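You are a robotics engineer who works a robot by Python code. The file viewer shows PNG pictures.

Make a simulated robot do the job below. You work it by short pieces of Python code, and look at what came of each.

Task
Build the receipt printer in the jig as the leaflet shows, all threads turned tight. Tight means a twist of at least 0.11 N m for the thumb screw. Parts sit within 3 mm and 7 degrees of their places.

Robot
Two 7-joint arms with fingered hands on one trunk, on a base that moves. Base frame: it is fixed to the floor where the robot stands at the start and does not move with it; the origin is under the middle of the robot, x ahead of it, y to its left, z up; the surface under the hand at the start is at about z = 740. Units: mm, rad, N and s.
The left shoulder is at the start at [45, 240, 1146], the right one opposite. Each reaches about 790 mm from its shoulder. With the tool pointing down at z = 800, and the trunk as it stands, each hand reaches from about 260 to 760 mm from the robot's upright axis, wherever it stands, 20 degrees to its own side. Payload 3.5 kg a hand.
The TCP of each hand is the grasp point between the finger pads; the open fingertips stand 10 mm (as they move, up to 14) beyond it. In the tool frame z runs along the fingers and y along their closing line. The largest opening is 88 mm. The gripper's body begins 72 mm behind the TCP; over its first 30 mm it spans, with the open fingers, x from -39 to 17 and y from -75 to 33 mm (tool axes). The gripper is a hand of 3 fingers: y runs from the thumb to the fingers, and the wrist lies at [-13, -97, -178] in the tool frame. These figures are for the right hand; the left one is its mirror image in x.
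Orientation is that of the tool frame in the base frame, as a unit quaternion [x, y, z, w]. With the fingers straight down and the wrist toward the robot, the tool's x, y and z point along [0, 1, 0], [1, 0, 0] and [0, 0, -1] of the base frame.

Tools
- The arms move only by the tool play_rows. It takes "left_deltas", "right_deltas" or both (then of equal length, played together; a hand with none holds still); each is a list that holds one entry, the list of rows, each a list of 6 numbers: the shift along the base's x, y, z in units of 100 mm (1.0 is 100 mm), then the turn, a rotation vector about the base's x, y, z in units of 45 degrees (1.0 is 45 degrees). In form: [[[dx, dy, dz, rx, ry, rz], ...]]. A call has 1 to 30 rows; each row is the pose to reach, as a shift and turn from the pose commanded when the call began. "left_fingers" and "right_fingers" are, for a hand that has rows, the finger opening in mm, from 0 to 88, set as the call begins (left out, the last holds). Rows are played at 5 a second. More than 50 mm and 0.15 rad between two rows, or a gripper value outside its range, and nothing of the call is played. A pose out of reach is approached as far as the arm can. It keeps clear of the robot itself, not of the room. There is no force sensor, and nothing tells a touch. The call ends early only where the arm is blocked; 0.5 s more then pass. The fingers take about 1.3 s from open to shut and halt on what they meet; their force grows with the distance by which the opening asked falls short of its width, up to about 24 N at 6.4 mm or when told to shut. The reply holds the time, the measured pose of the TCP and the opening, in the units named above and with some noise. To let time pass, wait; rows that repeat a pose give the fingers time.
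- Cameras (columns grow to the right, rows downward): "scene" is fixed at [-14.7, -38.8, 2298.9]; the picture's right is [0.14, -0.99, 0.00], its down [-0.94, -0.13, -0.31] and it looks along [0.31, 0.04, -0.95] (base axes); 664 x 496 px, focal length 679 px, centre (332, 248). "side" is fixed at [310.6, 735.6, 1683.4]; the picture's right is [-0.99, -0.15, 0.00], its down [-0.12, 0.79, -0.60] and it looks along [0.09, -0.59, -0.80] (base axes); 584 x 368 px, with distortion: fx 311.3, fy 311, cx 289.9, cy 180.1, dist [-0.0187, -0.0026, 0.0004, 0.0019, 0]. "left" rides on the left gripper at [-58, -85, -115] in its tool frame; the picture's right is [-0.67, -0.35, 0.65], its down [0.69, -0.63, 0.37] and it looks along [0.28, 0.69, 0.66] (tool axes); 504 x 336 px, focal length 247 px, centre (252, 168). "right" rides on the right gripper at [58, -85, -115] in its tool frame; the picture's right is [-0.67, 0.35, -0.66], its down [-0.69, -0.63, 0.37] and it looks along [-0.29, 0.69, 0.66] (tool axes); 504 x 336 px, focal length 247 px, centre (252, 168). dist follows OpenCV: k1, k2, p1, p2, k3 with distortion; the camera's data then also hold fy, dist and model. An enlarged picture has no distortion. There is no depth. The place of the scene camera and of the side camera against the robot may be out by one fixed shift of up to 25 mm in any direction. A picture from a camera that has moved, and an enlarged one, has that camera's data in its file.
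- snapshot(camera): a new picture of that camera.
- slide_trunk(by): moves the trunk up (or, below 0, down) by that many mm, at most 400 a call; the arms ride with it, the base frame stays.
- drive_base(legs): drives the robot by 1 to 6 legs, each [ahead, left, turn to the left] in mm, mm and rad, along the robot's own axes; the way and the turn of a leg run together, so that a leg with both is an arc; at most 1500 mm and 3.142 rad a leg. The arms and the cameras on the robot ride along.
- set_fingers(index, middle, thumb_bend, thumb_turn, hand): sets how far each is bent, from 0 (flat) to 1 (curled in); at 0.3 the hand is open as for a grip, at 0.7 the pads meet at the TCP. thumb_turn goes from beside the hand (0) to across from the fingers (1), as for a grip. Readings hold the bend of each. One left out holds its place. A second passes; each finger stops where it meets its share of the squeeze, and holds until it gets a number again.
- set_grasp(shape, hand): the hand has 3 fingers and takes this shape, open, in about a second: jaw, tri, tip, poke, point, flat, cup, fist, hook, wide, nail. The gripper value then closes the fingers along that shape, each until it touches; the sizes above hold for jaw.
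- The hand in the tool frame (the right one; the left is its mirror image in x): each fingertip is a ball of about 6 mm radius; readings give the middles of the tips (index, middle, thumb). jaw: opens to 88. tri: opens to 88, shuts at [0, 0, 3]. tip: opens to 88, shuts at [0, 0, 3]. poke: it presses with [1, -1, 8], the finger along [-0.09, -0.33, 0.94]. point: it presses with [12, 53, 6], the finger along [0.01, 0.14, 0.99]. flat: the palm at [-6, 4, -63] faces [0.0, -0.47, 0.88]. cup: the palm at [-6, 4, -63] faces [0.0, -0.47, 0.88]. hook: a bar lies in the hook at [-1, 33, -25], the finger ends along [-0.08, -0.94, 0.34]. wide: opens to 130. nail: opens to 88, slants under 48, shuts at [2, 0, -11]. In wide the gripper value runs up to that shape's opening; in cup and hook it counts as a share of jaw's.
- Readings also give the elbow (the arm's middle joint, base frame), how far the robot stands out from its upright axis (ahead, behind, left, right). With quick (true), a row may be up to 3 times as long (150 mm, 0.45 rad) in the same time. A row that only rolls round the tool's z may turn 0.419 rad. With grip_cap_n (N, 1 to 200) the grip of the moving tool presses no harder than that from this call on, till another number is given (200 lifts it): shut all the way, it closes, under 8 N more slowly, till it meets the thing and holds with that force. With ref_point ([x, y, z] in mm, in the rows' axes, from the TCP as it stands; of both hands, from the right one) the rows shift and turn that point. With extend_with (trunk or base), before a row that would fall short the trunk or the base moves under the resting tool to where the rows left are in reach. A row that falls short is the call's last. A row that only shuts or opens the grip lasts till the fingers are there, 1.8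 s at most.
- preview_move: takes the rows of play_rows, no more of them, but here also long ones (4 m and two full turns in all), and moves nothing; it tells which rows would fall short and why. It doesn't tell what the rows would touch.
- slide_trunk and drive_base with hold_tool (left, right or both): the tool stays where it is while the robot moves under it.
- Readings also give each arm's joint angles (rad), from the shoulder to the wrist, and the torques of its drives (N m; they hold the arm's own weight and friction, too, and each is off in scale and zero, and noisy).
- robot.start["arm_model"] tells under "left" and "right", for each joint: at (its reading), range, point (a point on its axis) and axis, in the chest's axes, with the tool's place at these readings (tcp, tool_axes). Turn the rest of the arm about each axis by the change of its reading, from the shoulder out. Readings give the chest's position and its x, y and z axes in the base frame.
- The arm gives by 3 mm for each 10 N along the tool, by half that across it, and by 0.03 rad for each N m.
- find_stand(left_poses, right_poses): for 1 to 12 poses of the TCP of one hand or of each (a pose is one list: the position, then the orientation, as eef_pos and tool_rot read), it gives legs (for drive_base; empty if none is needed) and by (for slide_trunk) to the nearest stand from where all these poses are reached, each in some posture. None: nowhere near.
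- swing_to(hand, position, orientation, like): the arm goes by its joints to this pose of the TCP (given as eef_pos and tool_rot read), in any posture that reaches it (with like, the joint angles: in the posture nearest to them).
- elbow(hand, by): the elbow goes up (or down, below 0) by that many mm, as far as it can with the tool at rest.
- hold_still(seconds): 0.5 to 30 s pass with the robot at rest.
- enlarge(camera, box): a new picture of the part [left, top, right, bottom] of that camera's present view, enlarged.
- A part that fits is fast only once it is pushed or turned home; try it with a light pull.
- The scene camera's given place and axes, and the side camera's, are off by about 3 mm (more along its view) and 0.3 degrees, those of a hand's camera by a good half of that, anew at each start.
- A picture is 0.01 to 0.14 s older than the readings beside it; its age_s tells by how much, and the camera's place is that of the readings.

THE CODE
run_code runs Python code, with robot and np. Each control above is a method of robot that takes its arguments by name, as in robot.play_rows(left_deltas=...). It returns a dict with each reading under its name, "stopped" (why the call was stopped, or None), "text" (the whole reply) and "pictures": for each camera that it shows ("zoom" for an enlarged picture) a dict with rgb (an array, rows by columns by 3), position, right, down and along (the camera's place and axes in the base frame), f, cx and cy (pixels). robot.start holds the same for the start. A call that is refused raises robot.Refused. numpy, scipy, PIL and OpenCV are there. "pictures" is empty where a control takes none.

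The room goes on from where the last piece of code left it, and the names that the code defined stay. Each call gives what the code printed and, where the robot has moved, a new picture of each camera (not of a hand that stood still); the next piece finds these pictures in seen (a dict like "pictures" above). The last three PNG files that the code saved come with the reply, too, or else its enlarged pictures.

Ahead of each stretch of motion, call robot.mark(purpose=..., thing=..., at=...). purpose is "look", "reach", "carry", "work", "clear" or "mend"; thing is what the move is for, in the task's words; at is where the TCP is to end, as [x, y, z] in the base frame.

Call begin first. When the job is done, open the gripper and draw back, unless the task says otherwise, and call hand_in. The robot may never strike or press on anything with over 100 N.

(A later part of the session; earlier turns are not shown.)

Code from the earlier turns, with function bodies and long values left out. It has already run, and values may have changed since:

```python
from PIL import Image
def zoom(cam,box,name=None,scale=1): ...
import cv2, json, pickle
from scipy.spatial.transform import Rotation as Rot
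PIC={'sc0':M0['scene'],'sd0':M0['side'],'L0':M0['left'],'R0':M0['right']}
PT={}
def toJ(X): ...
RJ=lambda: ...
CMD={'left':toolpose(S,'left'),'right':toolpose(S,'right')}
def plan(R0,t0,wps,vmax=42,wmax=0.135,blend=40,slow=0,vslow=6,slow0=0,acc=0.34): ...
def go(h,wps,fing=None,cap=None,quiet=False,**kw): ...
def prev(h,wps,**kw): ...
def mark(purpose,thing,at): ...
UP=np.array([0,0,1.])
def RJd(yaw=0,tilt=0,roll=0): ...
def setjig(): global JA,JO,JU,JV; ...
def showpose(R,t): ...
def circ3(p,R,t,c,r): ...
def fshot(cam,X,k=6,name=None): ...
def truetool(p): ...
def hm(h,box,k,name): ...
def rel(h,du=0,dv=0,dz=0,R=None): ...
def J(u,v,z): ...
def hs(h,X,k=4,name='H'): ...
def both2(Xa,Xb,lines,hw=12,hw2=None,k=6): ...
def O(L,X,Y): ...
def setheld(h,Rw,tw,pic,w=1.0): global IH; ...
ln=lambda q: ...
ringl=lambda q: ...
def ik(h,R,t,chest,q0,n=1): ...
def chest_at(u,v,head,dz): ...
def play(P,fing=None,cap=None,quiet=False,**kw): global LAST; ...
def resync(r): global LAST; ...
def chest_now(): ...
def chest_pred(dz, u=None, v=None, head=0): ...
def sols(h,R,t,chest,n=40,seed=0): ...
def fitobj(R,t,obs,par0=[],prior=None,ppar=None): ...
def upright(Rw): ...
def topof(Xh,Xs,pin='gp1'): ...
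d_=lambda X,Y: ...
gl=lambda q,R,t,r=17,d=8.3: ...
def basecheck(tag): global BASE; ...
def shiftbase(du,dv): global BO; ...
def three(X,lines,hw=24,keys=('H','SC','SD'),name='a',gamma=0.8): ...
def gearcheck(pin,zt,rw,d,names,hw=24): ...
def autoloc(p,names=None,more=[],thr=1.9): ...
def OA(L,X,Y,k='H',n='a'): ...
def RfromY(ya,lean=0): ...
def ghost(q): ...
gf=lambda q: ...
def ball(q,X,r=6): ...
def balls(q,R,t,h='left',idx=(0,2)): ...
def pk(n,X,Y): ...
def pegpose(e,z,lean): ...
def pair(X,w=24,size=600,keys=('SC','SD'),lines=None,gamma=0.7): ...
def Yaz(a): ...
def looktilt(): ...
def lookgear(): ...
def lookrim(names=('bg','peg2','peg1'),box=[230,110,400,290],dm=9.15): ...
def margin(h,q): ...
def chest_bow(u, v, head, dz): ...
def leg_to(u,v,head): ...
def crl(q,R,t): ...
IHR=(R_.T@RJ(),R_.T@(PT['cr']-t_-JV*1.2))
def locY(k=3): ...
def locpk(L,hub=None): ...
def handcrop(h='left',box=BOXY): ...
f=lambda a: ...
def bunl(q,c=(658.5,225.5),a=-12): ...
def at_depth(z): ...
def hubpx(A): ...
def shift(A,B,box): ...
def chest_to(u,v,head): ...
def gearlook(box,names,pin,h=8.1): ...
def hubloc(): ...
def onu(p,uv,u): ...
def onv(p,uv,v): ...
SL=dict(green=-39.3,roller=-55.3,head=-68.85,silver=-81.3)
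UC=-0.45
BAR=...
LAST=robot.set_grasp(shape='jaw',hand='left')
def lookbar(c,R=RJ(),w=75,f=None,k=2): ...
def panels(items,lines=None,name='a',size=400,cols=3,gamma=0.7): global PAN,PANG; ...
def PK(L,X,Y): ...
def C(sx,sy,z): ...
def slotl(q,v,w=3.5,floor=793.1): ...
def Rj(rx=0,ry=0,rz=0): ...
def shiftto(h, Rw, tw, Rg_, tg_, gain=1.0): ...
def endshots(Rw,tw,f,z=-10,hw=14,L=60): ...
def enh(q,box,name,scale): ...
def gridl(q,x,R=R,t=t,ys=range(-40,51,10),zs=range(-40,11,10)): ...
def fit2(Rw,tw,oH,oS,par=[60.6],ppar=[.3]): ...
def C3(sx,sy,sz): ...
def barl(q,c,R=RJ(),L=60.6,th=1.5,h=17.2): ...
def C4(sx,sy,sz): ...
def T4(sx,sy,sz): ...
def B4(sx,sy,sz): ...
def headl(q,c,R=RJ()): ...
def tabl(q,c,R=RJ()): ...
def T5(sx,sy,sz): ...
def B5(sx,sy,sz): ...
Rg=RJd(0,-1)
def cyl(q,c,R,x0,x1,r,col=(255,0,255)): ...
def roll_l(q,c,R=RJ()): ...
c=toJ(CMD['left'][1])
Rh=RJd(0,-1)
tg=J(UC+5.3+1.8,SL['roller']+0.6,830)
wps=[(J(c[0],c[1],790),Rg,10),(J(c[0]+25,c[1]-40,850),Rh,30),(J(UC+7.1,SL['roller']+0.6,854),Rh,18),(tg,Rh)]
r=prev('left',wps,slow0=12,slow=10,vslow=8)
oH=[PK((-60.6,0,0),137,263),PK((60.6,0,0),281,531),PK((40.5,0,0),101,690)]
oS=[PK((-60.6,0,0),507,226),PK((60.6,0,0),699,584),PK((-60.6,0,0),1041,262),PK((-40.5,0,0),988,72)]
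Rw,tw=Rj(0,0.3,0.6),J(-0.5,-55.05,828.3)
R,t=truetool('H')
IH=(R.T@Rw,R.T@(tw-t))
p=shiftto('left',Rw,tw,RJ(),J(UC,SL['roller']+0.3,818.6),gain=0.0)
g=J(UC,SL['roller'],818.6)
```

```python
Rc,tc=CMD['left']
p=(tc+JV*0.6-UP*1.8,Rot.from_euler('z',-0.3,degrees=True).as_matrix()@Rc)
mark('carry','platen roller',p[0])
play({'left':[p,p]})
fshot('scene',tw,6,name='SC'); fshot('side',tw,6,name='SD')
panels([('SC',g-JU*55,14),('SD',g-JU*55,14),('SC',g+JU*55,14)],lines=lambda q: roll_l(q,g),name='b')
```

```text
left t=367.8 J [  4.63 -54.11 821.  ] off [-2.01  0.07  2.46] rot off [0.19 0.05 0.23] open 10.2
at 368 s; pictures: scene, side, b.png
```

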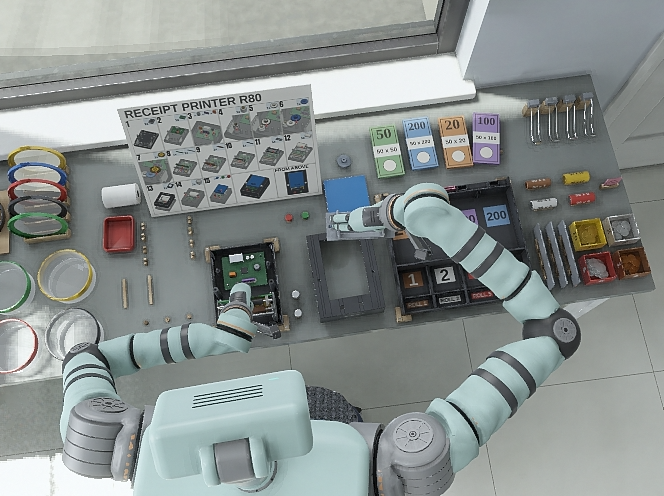

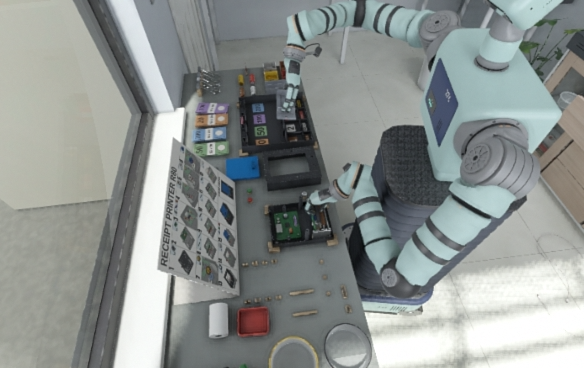

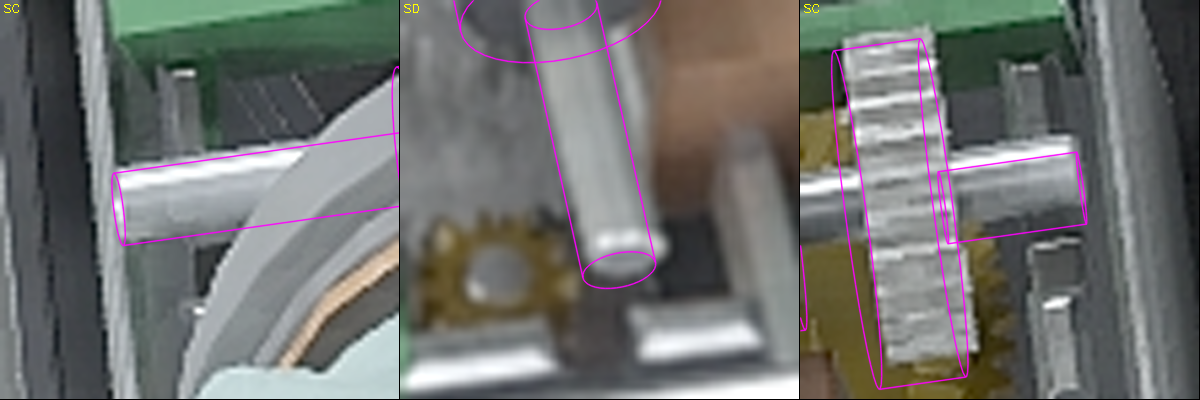

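```python
p=rel('left',0,0,0.8)
mark('clear','platen roller',p[0])
play({'left':[p,p]},{'left':17})
fshot('scene',tw,6,name='SC'); fshot('side',tw,6,name='SD'); hs('right',J(57,-55,805),6,'HR'); hs('left',J(50,-55,800),4,'H')
g=J(UC,SL['roller'],797.8)
panels([('SC',g-JU*55,14),('SD',g-JU*55,14),('SC',g+JU*55,14),('H',g+JU*50,25),('HR',g+JU*50,25)],lines=lambda q: roll_l(q,g) if q['cam']!='right' else [],name='b')
```

```text
left t=369.2 J [  5.25 -53.77 821.  ] off [-1.39  0.41  1.66] rot off [0.28 0.12 0.23] open 14.5
at 369 s; pictures: scene, left, side, b.png
```

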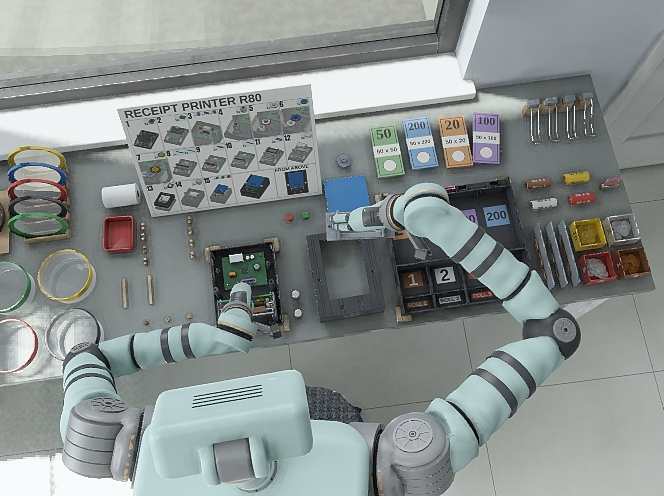

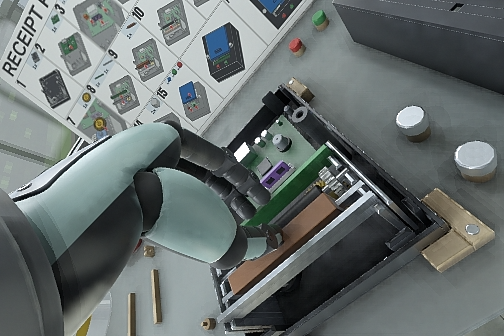

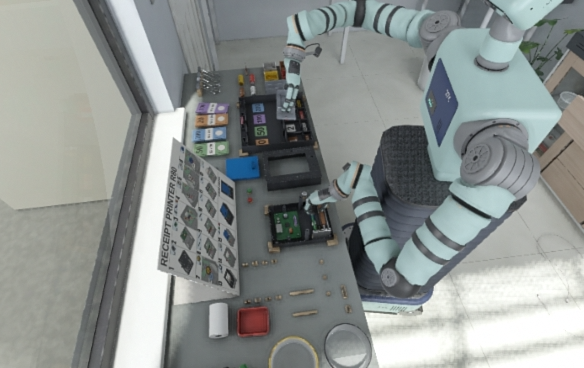

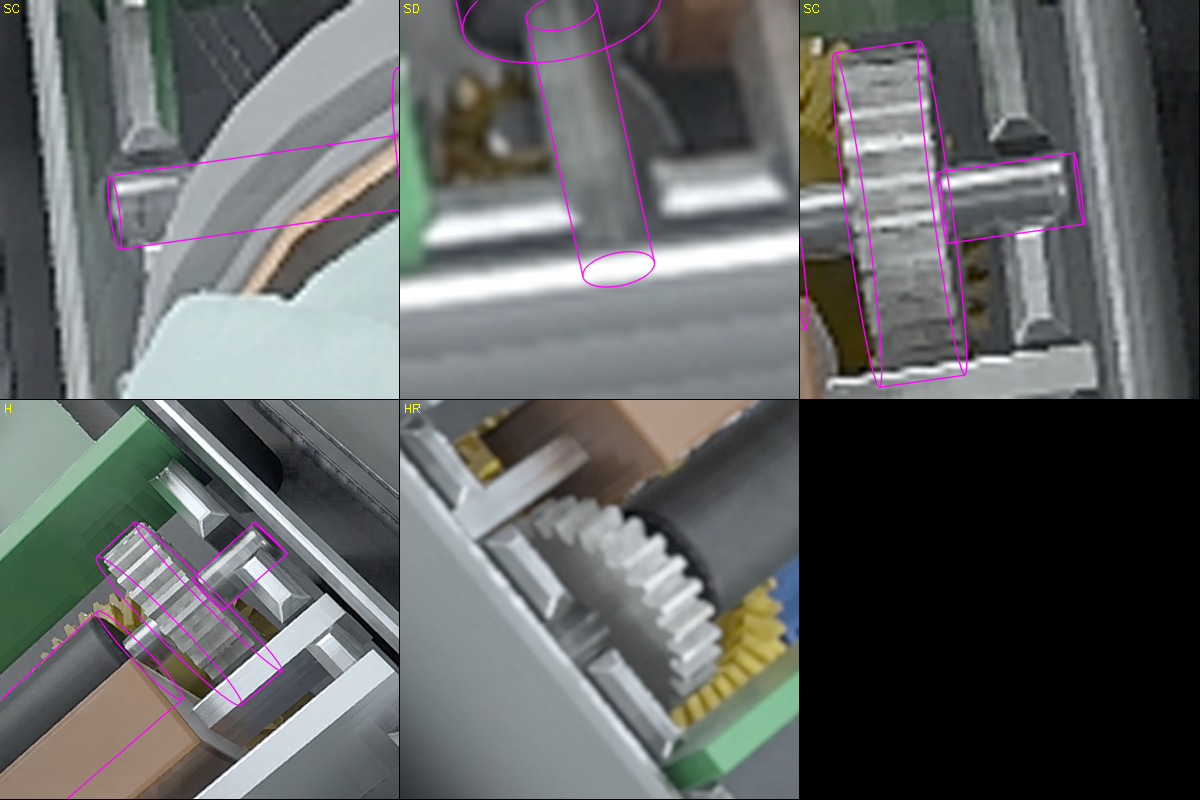

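```python
def zshow(cam,box,name,scale=None,n=3):
    ims=[zoom(cam,box) for i in range(n)]
    im=np.mean([p['rgb'].astype(float) for p in ims],0).astype(np.uint8)
    Image.fromarray(cv2.resize(im,None,fx=scale or 1.6,fy=scale or 1.6,interpolation=cv2.INTER_CUBIC)).save(name+'.png')
zshow('scene',[225,132,320,203],'a'); zshow('scene',[140,150,235,221],'b')
print(IHR)
```

```text
(array([[ 0.  , -0.94, -0.34],
       [-1.  , -0.  ,  0.  ],
       [-0.  ,  0.34, -0.94]]), array([ 6.63,  1.26, 15.37]))
at 369 s; pictures: a.png, b.png
```

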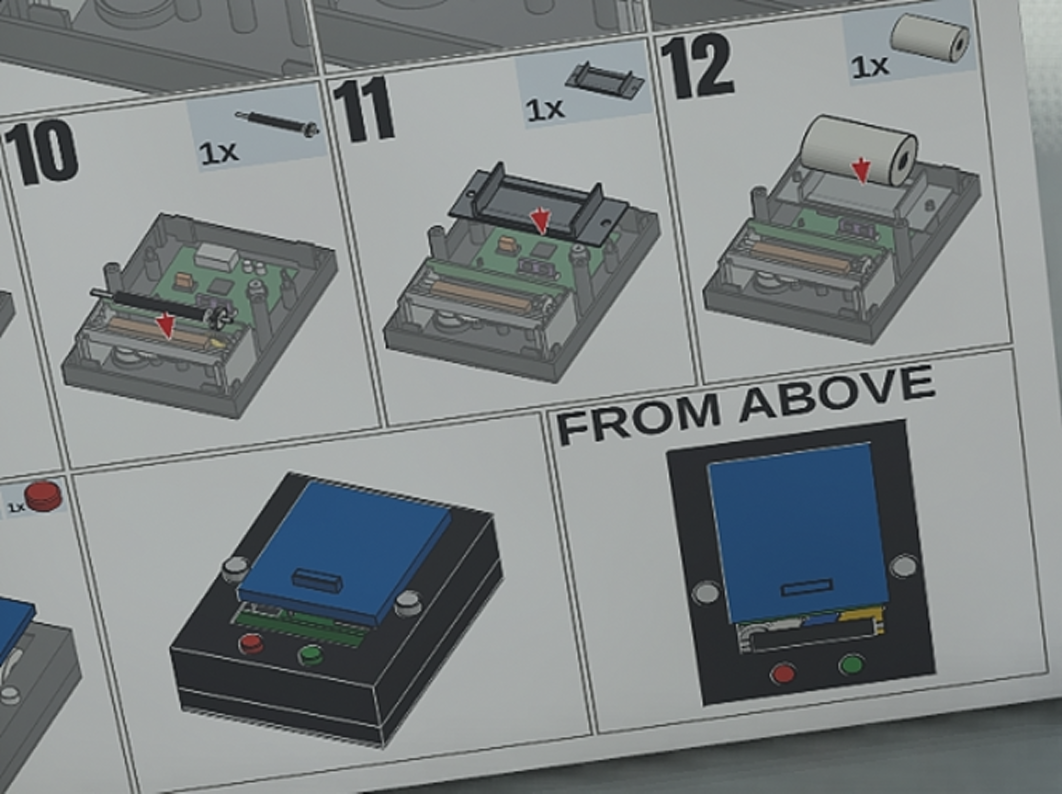

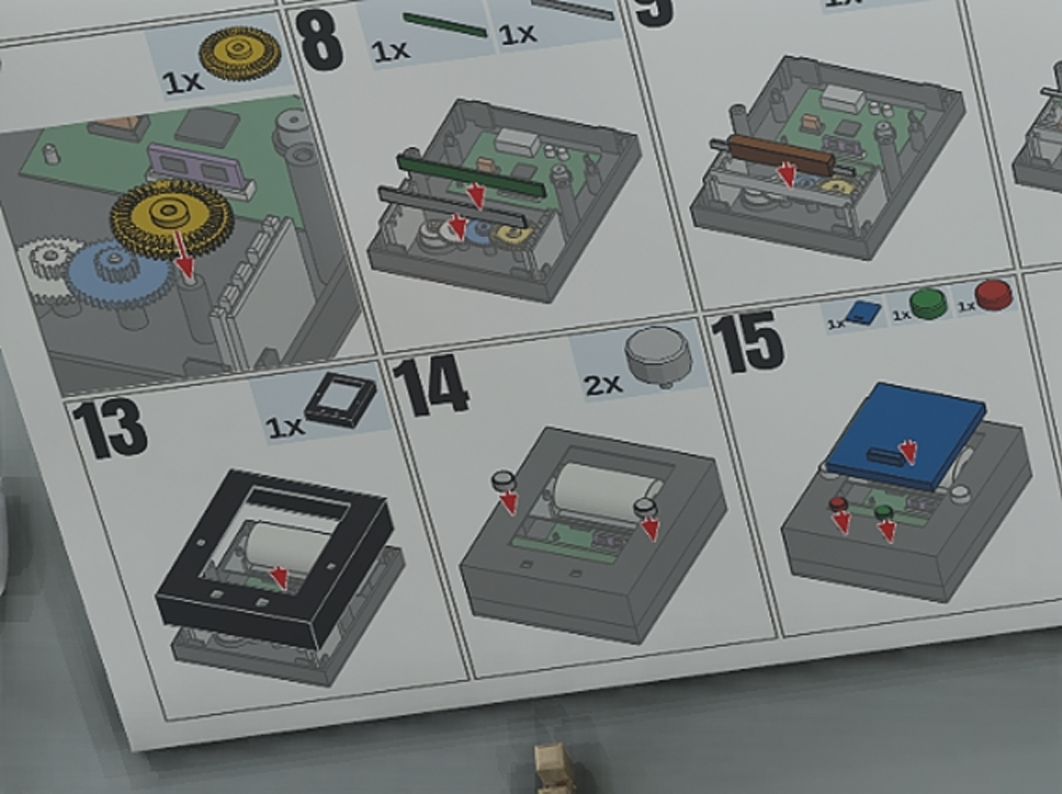

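```python
X=J(-275,255,770)
fshot('scene',X,6,name='a1'); fshot('side',X,6,name='a2')
panels([('a1',X,65),('a2',X,65)],size=600,cols=2,gamma=1.0)
```

```text
at 369 s; pictures: a.png
```

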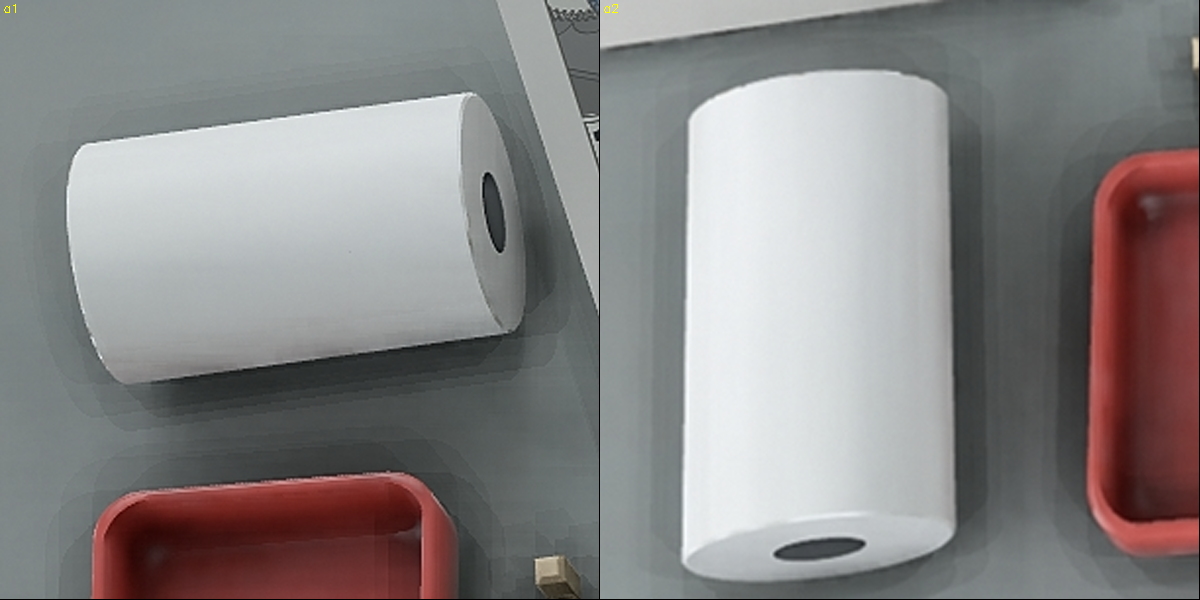

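```python
R0=np.stack([JV,UP,JU],1)
cp=lambda s:(lambda p:('c',p[0],s*p[1]))
obs=[PK(cp(1),470,93),PK(cp(1),461,170),PK(cp(1),510,333),PK(cp(1),525,255),PK(cp(-1),85,145),PK(cp(-1),67,210),PK(cp(-1),128,383),
PK(cp(-1),682,562),PK(cp(-1),955,528),PK(cp(-1),818,513),PK(cp(-1),818,578),PK(cp(1),690,118),PK(cp(1),820,71),PK(cp(1),947,97),
PK(lambda p:(0,0,p[1]),494,213),PK(lambda p:(0,0,-p[1]),819,549)]
Rr,tr=fitobj(R0,J(-275,255,766),obs,[26,41],prior=[10,10,10,.001,.02,.1],ppar=[5,5])
Rr_=np.stack([Rr[:,2],Rr[:,0],Rr[:,1]],1); showpose(Rr_,tr)
panels([('a1',X,65),('a2',X,65)],size=600,cols=2,gamma=1.0,lines=lambda q: cyl(q,tr,Rr_,-40,40,25))
```

```text
res/sigma [ 0.5  0.8  0.6  0.5 -1.9  0.9 -0.2 -0.3  0.  -2.   0.2 -0.1 -0.4  0.5 -0.4 -0.5  0.9 -1.5] par [25.11 39.91]
J [-275.82  271.5   764.1 ] rot [69.62 69.79 69.13]
J [-275.82  271.5   764.1 ] rot [-0.    0.55  0.14]
at 369 s; pictures: a.png
```

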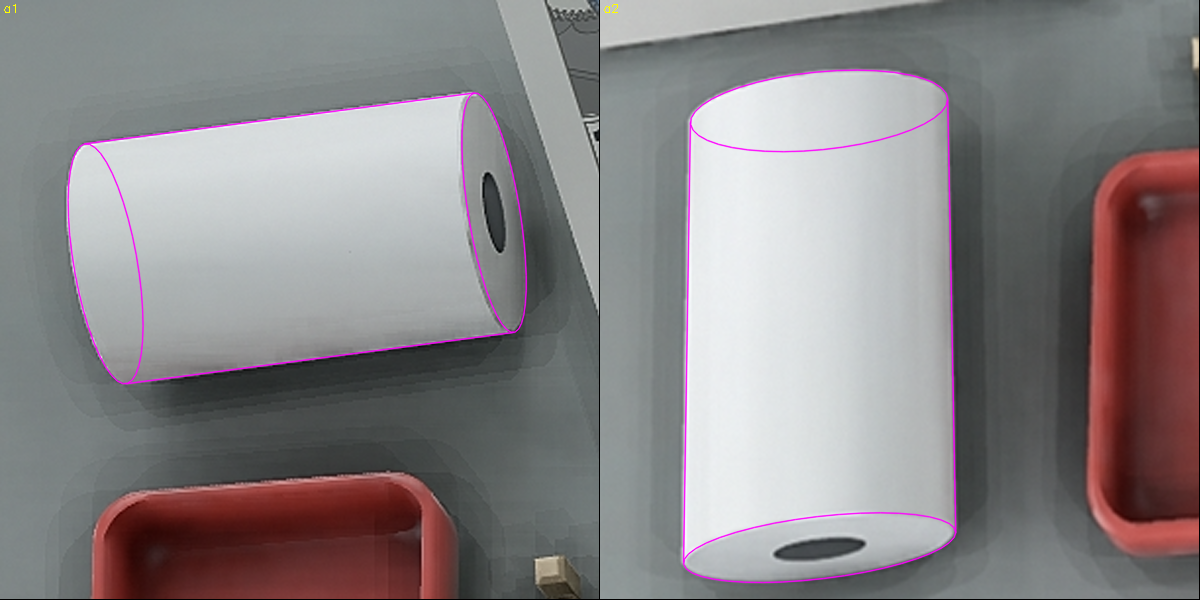

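```python
ROLL=J(-275.8,271.5,764.8)
hm('right',[70,100,330,336],3,'HR'); R,t=truetool('HR'); Rw,tw=R@IHR[0],R@IHR[1]+t; showpose(Rw,tw)
fshot('scene',tw,6,name='SC'); fshot('side',tw,6,name='SD')
panels([('HR',tw,85),('SC',tw,80),('SD',tw,80)],size=600,cols=2,lines=lambda q: crl(q,Rw,tw))
print(LAST['right_fingertips'],[ (k,LAST[k]) for k in LAST if 'right' in k and ('open' in k or 'grip' in k)])
```

```text
J [ 260.36    9.07 1051.34] rot [ 0.25  0.18 -5.1 ]
[[4.9, 52.2, 1.0], [-8.9, 51.2, 3.0], [0.5, -47.8, 2.1]] [('right_opening', 84.7)]
at 369 s; pictures: a.png
```

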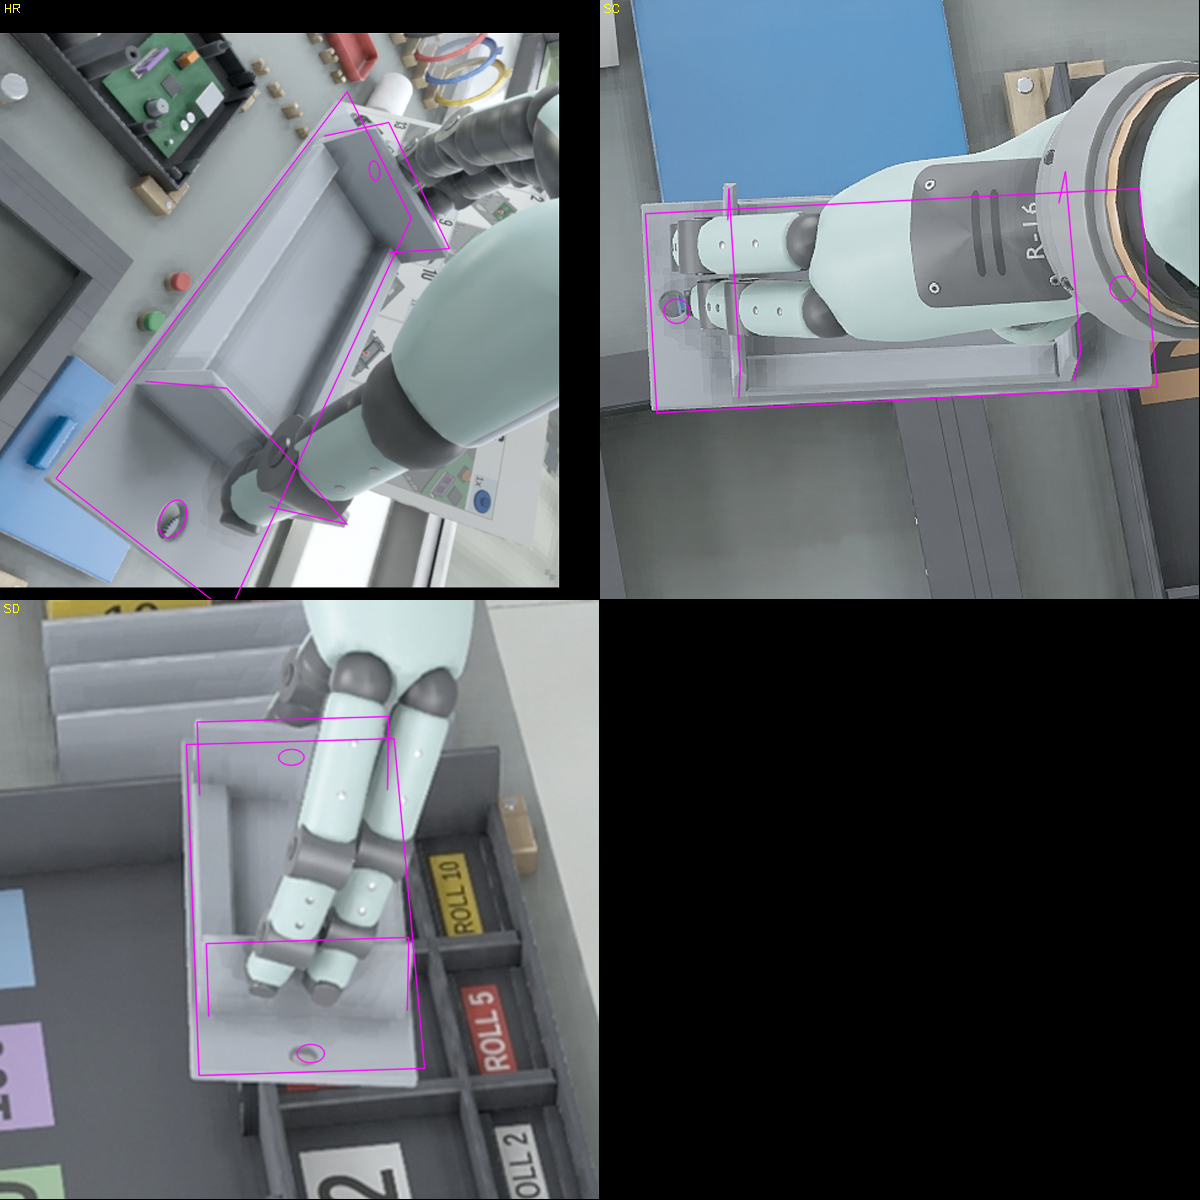

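```python
def tool_for2(Rw,tw,ih): R=Rw@ih[0].T; return tw-R@ih[1],R
c=toJ(CMD['left'][1]); print(toJ(CMD['right'][1]))
CR=J(-0.3,45.25,0)
def wl(tilt):
    Rr=RJd(0,tilt); ax=Rr[:,2]
    tg=ROLL+JU*2-ax*(3+42)
    return [(J(c[0],c[1],865),CMD['left'][0],20),(J(-215,160,885),RJd(0,tilt*0.8),50),(tg-ax*35,Rr,20),(tg,Rr)]
for tl in(-10,-20):
    w=wl(tl); w2=w+[(ROLL+JU*2-RJd(0,tl)[:,2]*3,RJd(0,tl))]; prev('left',w2)
th,Rh=tool_for2(RJ(),CR+UP*810,IHR); print(toJ(th))
wr=[(th+UP*95+JU*25,Rh,60),(th,Rh)]
r=prev('right',wr+[(th-UP*32,Rh)])
```

```text
[ 263.9    10.49 1066.5 ]
16 rows: every row is in reach
left fingertips at the last pose, as now bent (base frame): [[568.0, 559.0, 767.0], [564.0, 574.0, 767.0], [541.0, 556.0, 763.0]]
16 rows: every row is in reach
left fingertips at the last pose, as now bent (base frame): [[567.0, 559.0, 769.0], [563.0, 573.0, 769.0], [541.0, 556.0, 761.0]]
[  1.    46.32 826.7 ]
13 rows: every row is in reach
right fingertips at the last pose, as now bent (base frame): [[396.0, 280.0, 793.0], [409.0, 284.0, 796.0], [430.0, 186.0, 794.0]]
at 369 s; pictures: scene, side
```

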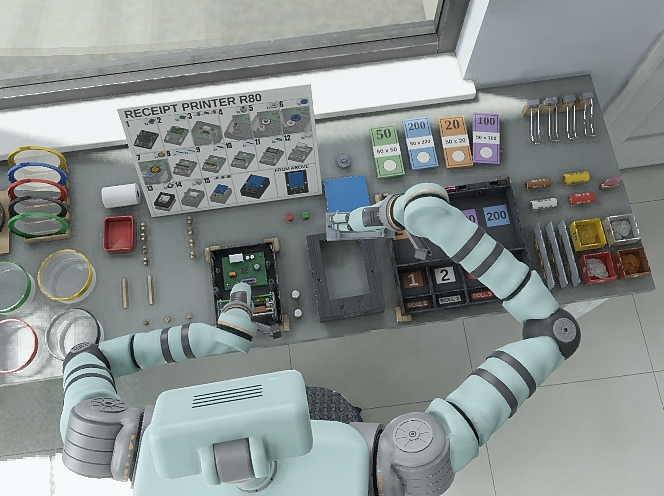

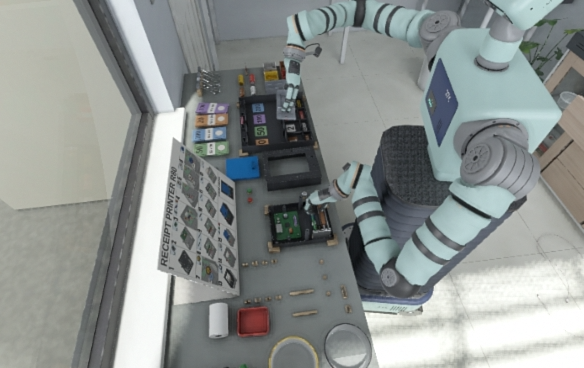

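```python
PL_=plan(*CMD['left'],wl(-15),slow=10,vslow=10); PR_=plan(*CMD['right'],wr,slow=15,vslow=9,vmax=36)
print(len(PL_),len(PR_))
n0=max(0,len(PL_)-len(PR_)+1); PR_=[(CMD['right'][1],CMD['right'][0])]*n0+PR_
mark('carry','paper cradle',th)
play({'left':PL_,'right':PR_},{'left':66})
hm('right',[70,100,330,336],3,'HR'); R,t=truetool('HR'); Rw,tw=R@IHR[0],R@IHR[1]+t; showpose(Rw,tw)
fshot('scene',tw,6,name='SC'); fshot('side',tw,6,name='SD')
panels([('HR',tw,85),('SC',tw,80),('SD',tw,80)],size=600,cols=2,lines=lambda q: crl(q,Rw,tw))
```

```text
15 15
left t=373.4 J [-275.02  259.81  806.6 ] off [-1.22 -0.05 -1.67] rot off [ 0.17 -0.14 -0.13] open 67.8 
right t=373.4 J [ -1.05  45.47 826.1 ] off [-2.05 -0.85 -0.6 ] rot off [-0.05 -0.34 -0.06] open 84.6 
J [ -2.11  45.2  810.07] rot [-0.08 -0.35 -0.15]
at 373 s; pictures: scene, right, left, side, a.png
```

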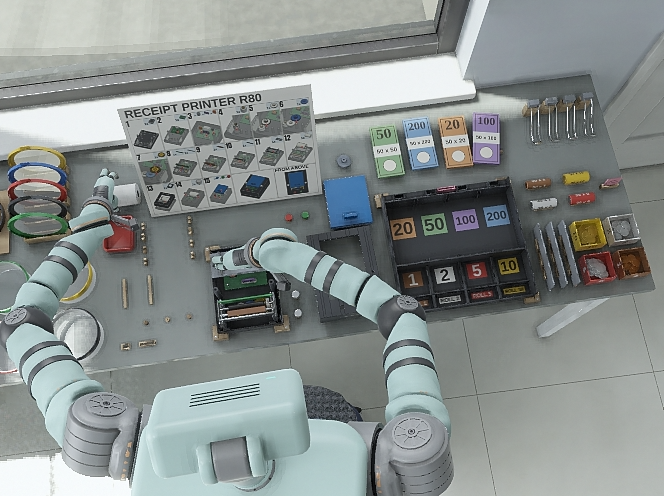

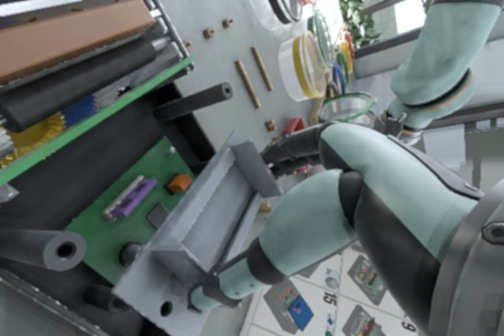

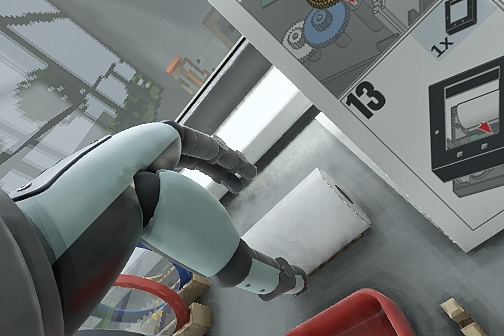

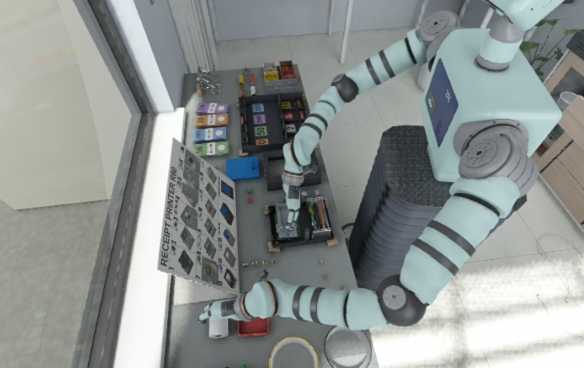

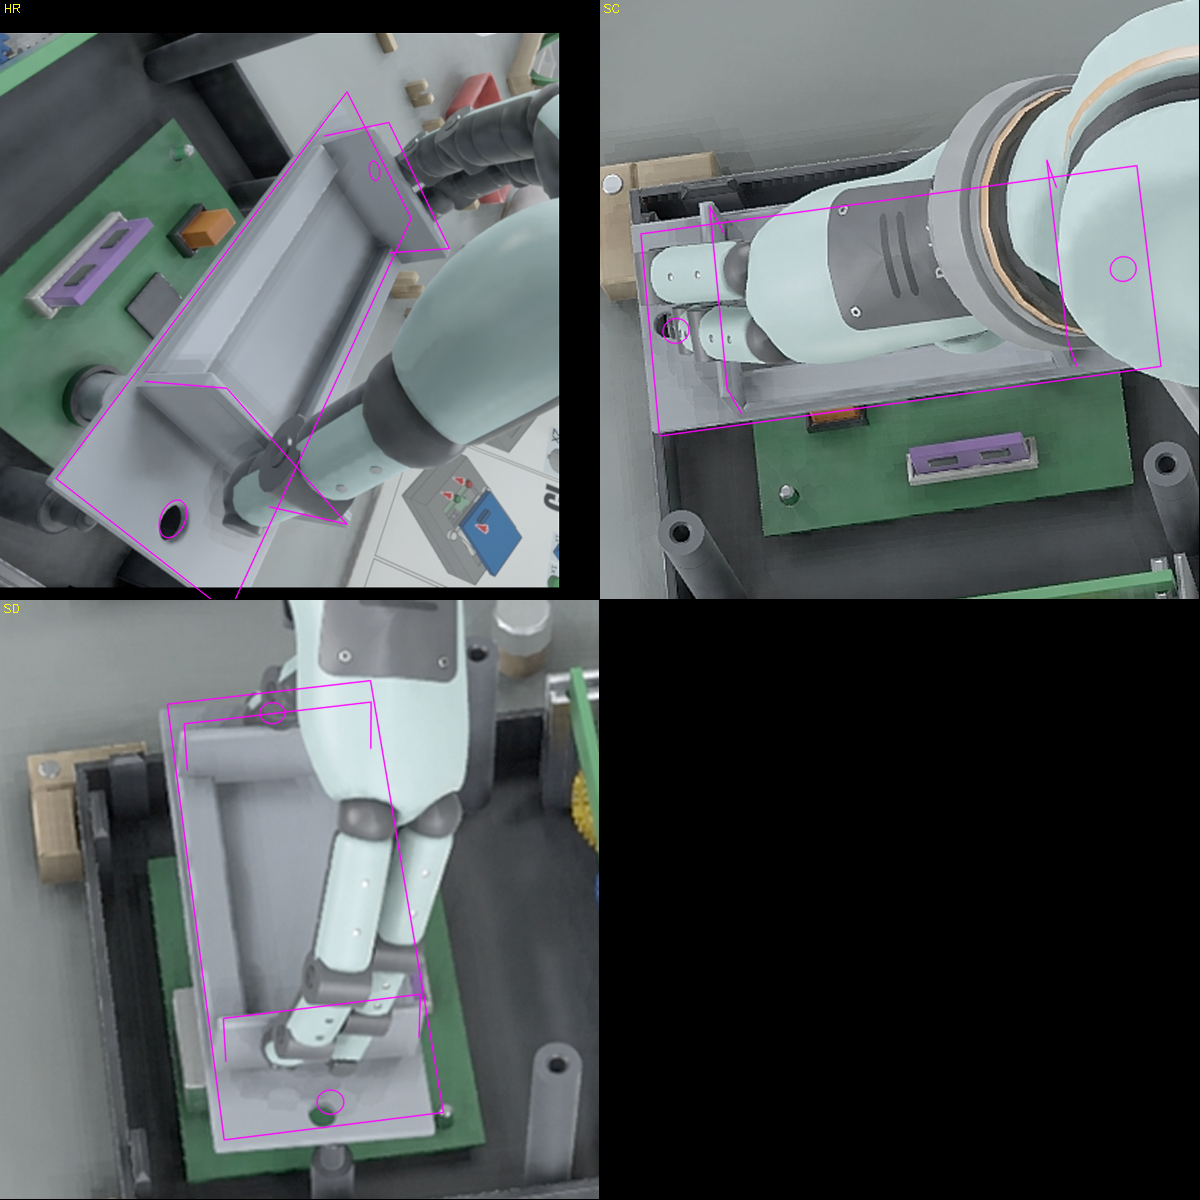

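```python
W=lambda *a: tw+Rw@np.array(a,float)
panels([('SC',W(-55,0,0),38),('SD',W(-58,0,-4),38),('SD',W(52,12,8),30),('SC',W(25,-25,0),38),('HR',W(58,-12,-3),28),('HR',W(-50,-10,5),38)])
```

```text
at 373 s; pictures: a.png
```

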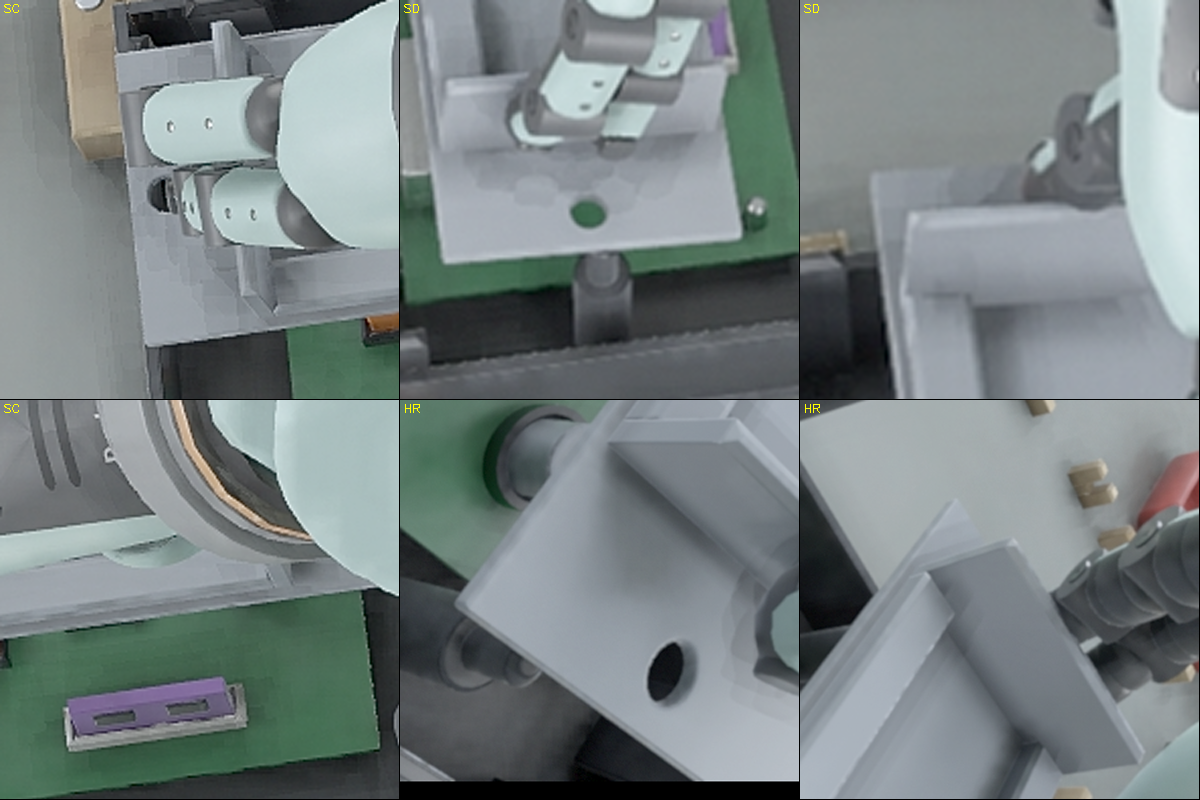

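```python
K=lambda sx,sy,z=0:(lambda p:(sx*p[0],sy*p[1],z))
oS=[PK(K(-1,1),115,55),PK(K(-1,-1),145,343),PK(K(-1,1),441,255),PK(K(-1,-1),741,230),PK((-59.1,0,0),588,211),PK(K(1,1),871,173),
    PK(lambda p:((-p[0],-p[1],-2.5),(p[0],-p[1],-2.5)),330,595),PK(lambda p:((-p[0],-p[1],-2.5),(p[0],-p[1],-2.5)),60,632)]
Rc_,tc_=fitobj(Rw,tw,oS,[66,28],prior=[5,5,5,.05,.05,.05],ppar=[1,1])
for s in(-1,1): print(toJ(tc_+Rc_@[s*59.1,0,0]))
print(toJ(PT['crpL']),toJ(PT['crpR']))
postl=lambda q:[(circ3(q,RJ(),PT[n],(0,0,0),2.5)[0] if isinstance(circ3(q,RJ(),PT[n],(0,0,0),2.5),tuple) else circ3(q,RJ(),PT[n],(0,0,0),2.5),(255,255,0)) for n in('crpL','crpR')]
panels([('SC',W(-55,0,0),38),('SD',W(-58,0,-4),38),('SD',W(52,12,8),30),('SC',W(25,-25,0),38),('HR',W(58,-12,-3),28),('HR',W(-50,-10,5),38)],lines=lambda q: crl(q,Rc_,tc_)+postl(q),name='b')
```

```text
res/sigma [ 0.6 -1.3 -0.1  1.1  0.8  0.9  0.1 -0.  -0.4 -0.7  0.7  0.3  0.4  0.5] par [65.9  28.11]
J [ -4.38  47.53 808.65] rot [ 4.31 -0.54 -0.33]
[-63.48  47.89 808.11]
[ 54.72  47.16 809.2 ]
[-59.3   45.33 784.77] [ 58.74  45.16 786.2 ]
at 373 s; pictures: b.png
```

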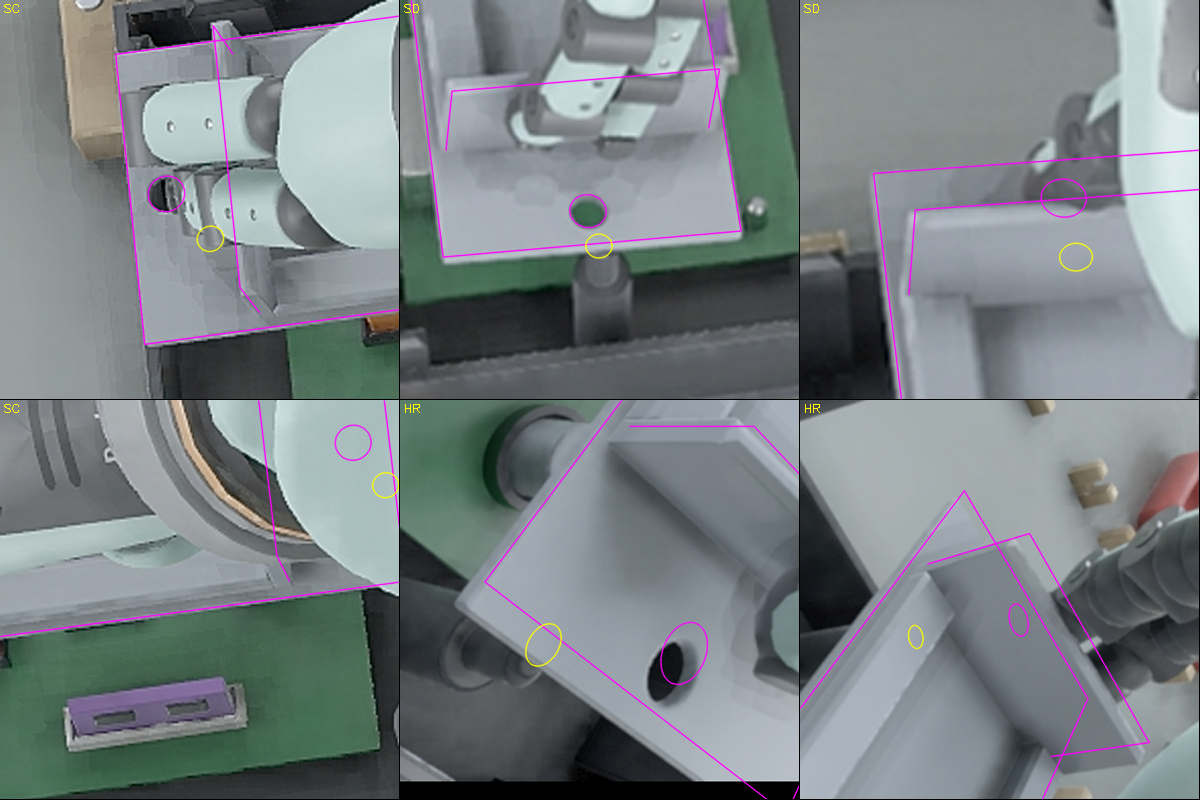

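```python
Rw,tw=Rc_,tc_
R,t=truetool('HR'); IHR=(R.T@Rw,R.T@(tw-t)); print(IHR[1])
p=shiftto('right',Rw,tw,Rj(0.7,0,0),J(-0.3,45.25,792),gain=0.85)
r=prev('right',[p,(p[0]-UP*16,p[1])])
if 'every row' in r['text']:
    mark('carry','paper cradle',p[0])
    go('right',[p],slow=12,vslow=5)
    hm('right',[70,100,330,336],3,'HR'); R,t=truetool('HR'); Rw,tw=R@IHR[0],R@IHR[1]+t; showpose(Rw,tw)
    fshot('scene',tw,6,name='SC'); fshot('side',tw,6,name='SD')
    panels([('SC',W(-55,0,0),38),('SD',W(-58,0,-4),38),('SD',W(52,12,8),30),('SC',W(25,-25,0),38),('HR',W(58,-8,-3),22),('SD',W(-58,0,-4),14)],lines=lambda q: crl(q,Rw,tw)+postl(q))
```

```text
[ 4.91  3.53 17.48]
3 rows: every row is in reach
right fingertips at the last pose, as now bent (base frame): [[396.0, 277.0, 794.0], [409.0, 280.0, 796.0], [431.0, 184.0, 793.0]]
right t=374.5 J [  3.24  45.86 810.9 ] off [-1.4   0.31  0.87] rot off [ 0.14 -0.33 -0.01] open 84.5 
J [ -1.06  45.27 793.16] rot [0.89 0.1  0.15]
at 375 s; pictures: scene, right, side, a.png
```

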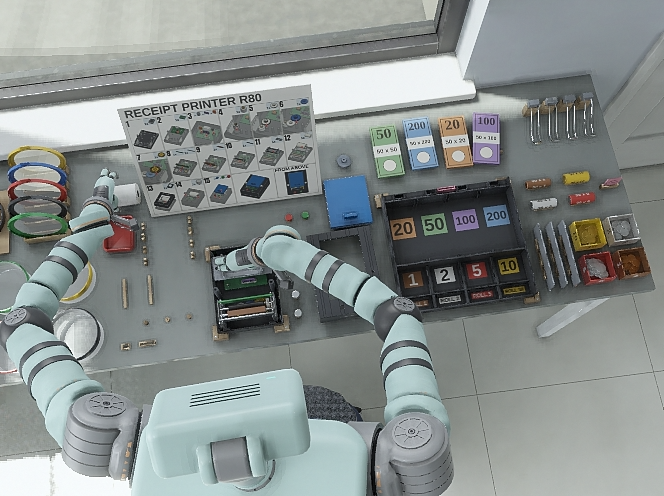

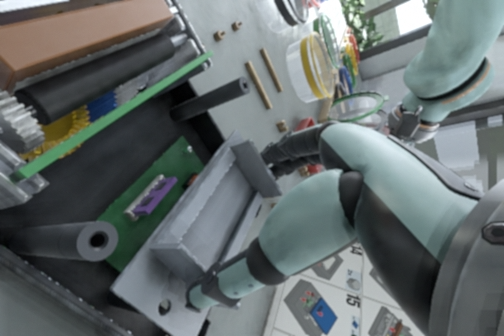

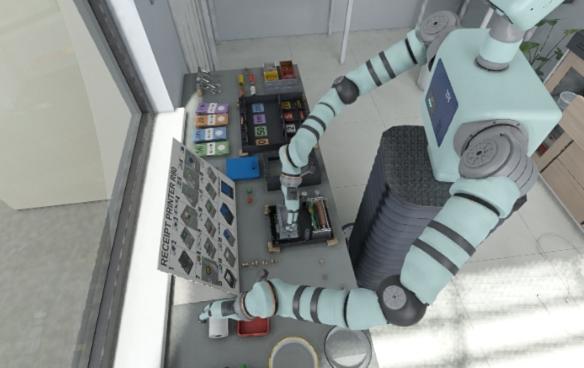

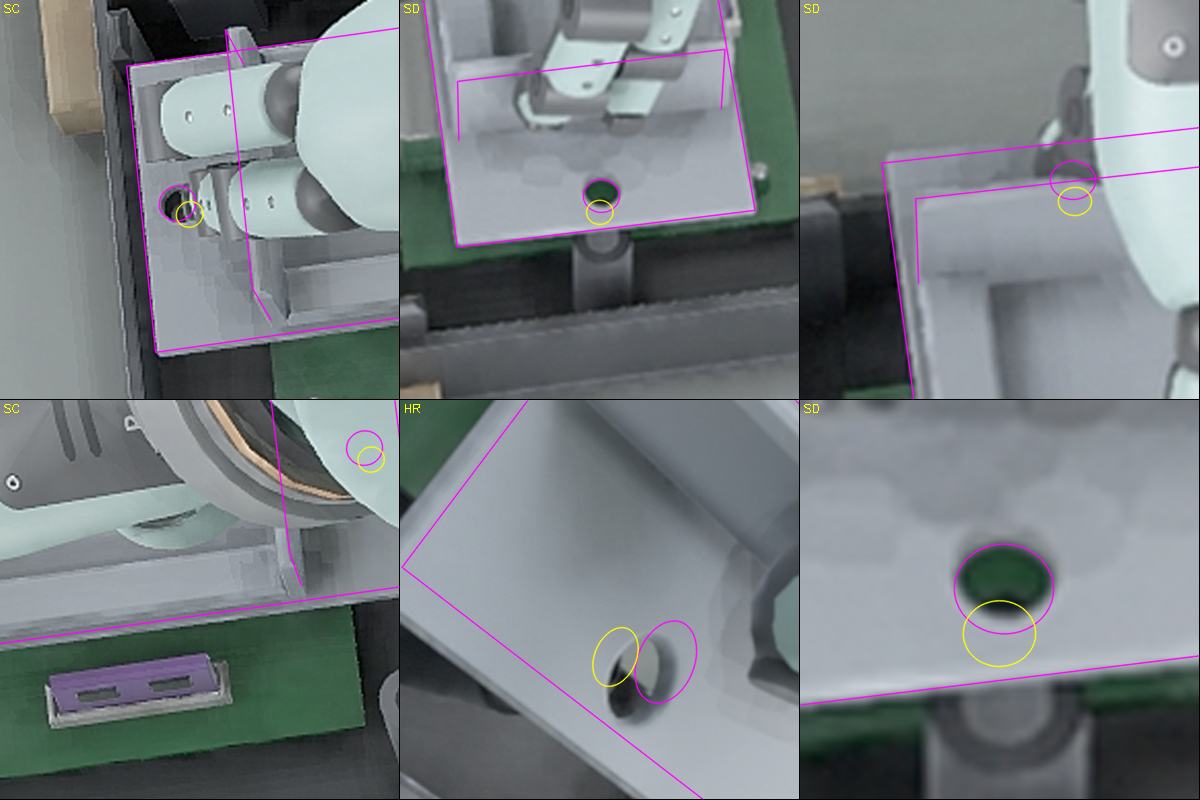

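```python
o=PK(0,1007,720); print(onu(PIC['SD'],o[2],-59.3))
o=PK(0,604,246); print(onu(PIC['SD'],o[2],-59.3))
Xs=J(-59.3,45.33,778); Xr=J(58.74,45.16,778)
sh=lambda q:[circ3(q,RJ(),X_+UP*(z-778),(0,0,0),r_) for X_ in(Xs,Xr) for z,r_ in((776,5.2),(785.5,1.5))]
panels([('c_back',Xs,14),('d_back',Xs,14),('c_back',Xr,14),('d_back',Xr,14)],lines=sh,size=300,cols=4)
```

```text
[-59.3   44.82 771.39]
[-59.3   44.49 770.3 ]
at 375 s; pictures: a.png
```

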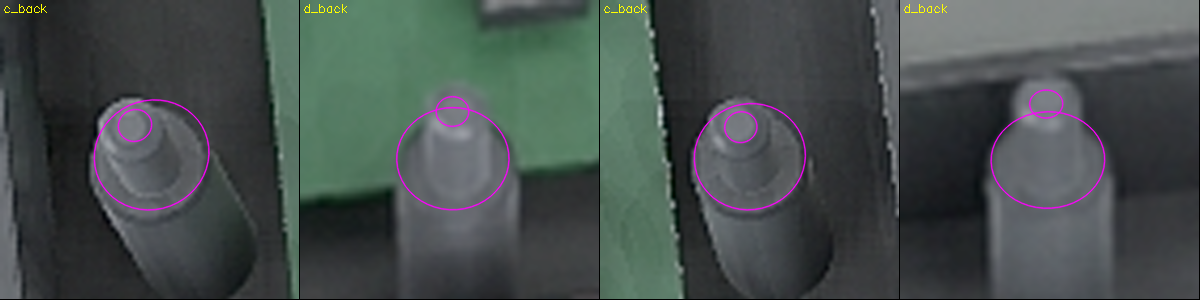

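```python
p=rel('right',0.3,0.15,-11.0)
mark('carry','paper cradle',p[0])
go('right',[p],slow=20,vslow=3)
hm('right',[70,100,330,336],3,'HR'); R,t=truetool('HR'); Rw,tw=R@IHR[0],R@IHR[1]+t; showpose(Rw,tw)
fshot('scene',tw,6,name='SC'); fshot('side',tw,6,name='SD')
panels([('SC',W(-55,0,0),38),('SD',W(-58,0,-4),38),('SD',W(52,12,8),30),('SC',W(25,-25,0),38),('HR',W(58,-8,-3),22),('SD',W(-58,0,-4),14)],lines=lambda q: crl(q,Rw,tw))
```

```text
right t=375.6 J [  2.58  45.74 801.  ] off [-2.36  0.04  1.97] rot off [ 0.15 -0.23  0.12] open 84.8 
J [ -1.19  45.94 782.47] rot [0.91 0.11 0.23]
at 376 s; pictures: scene, right, side, a.png
```

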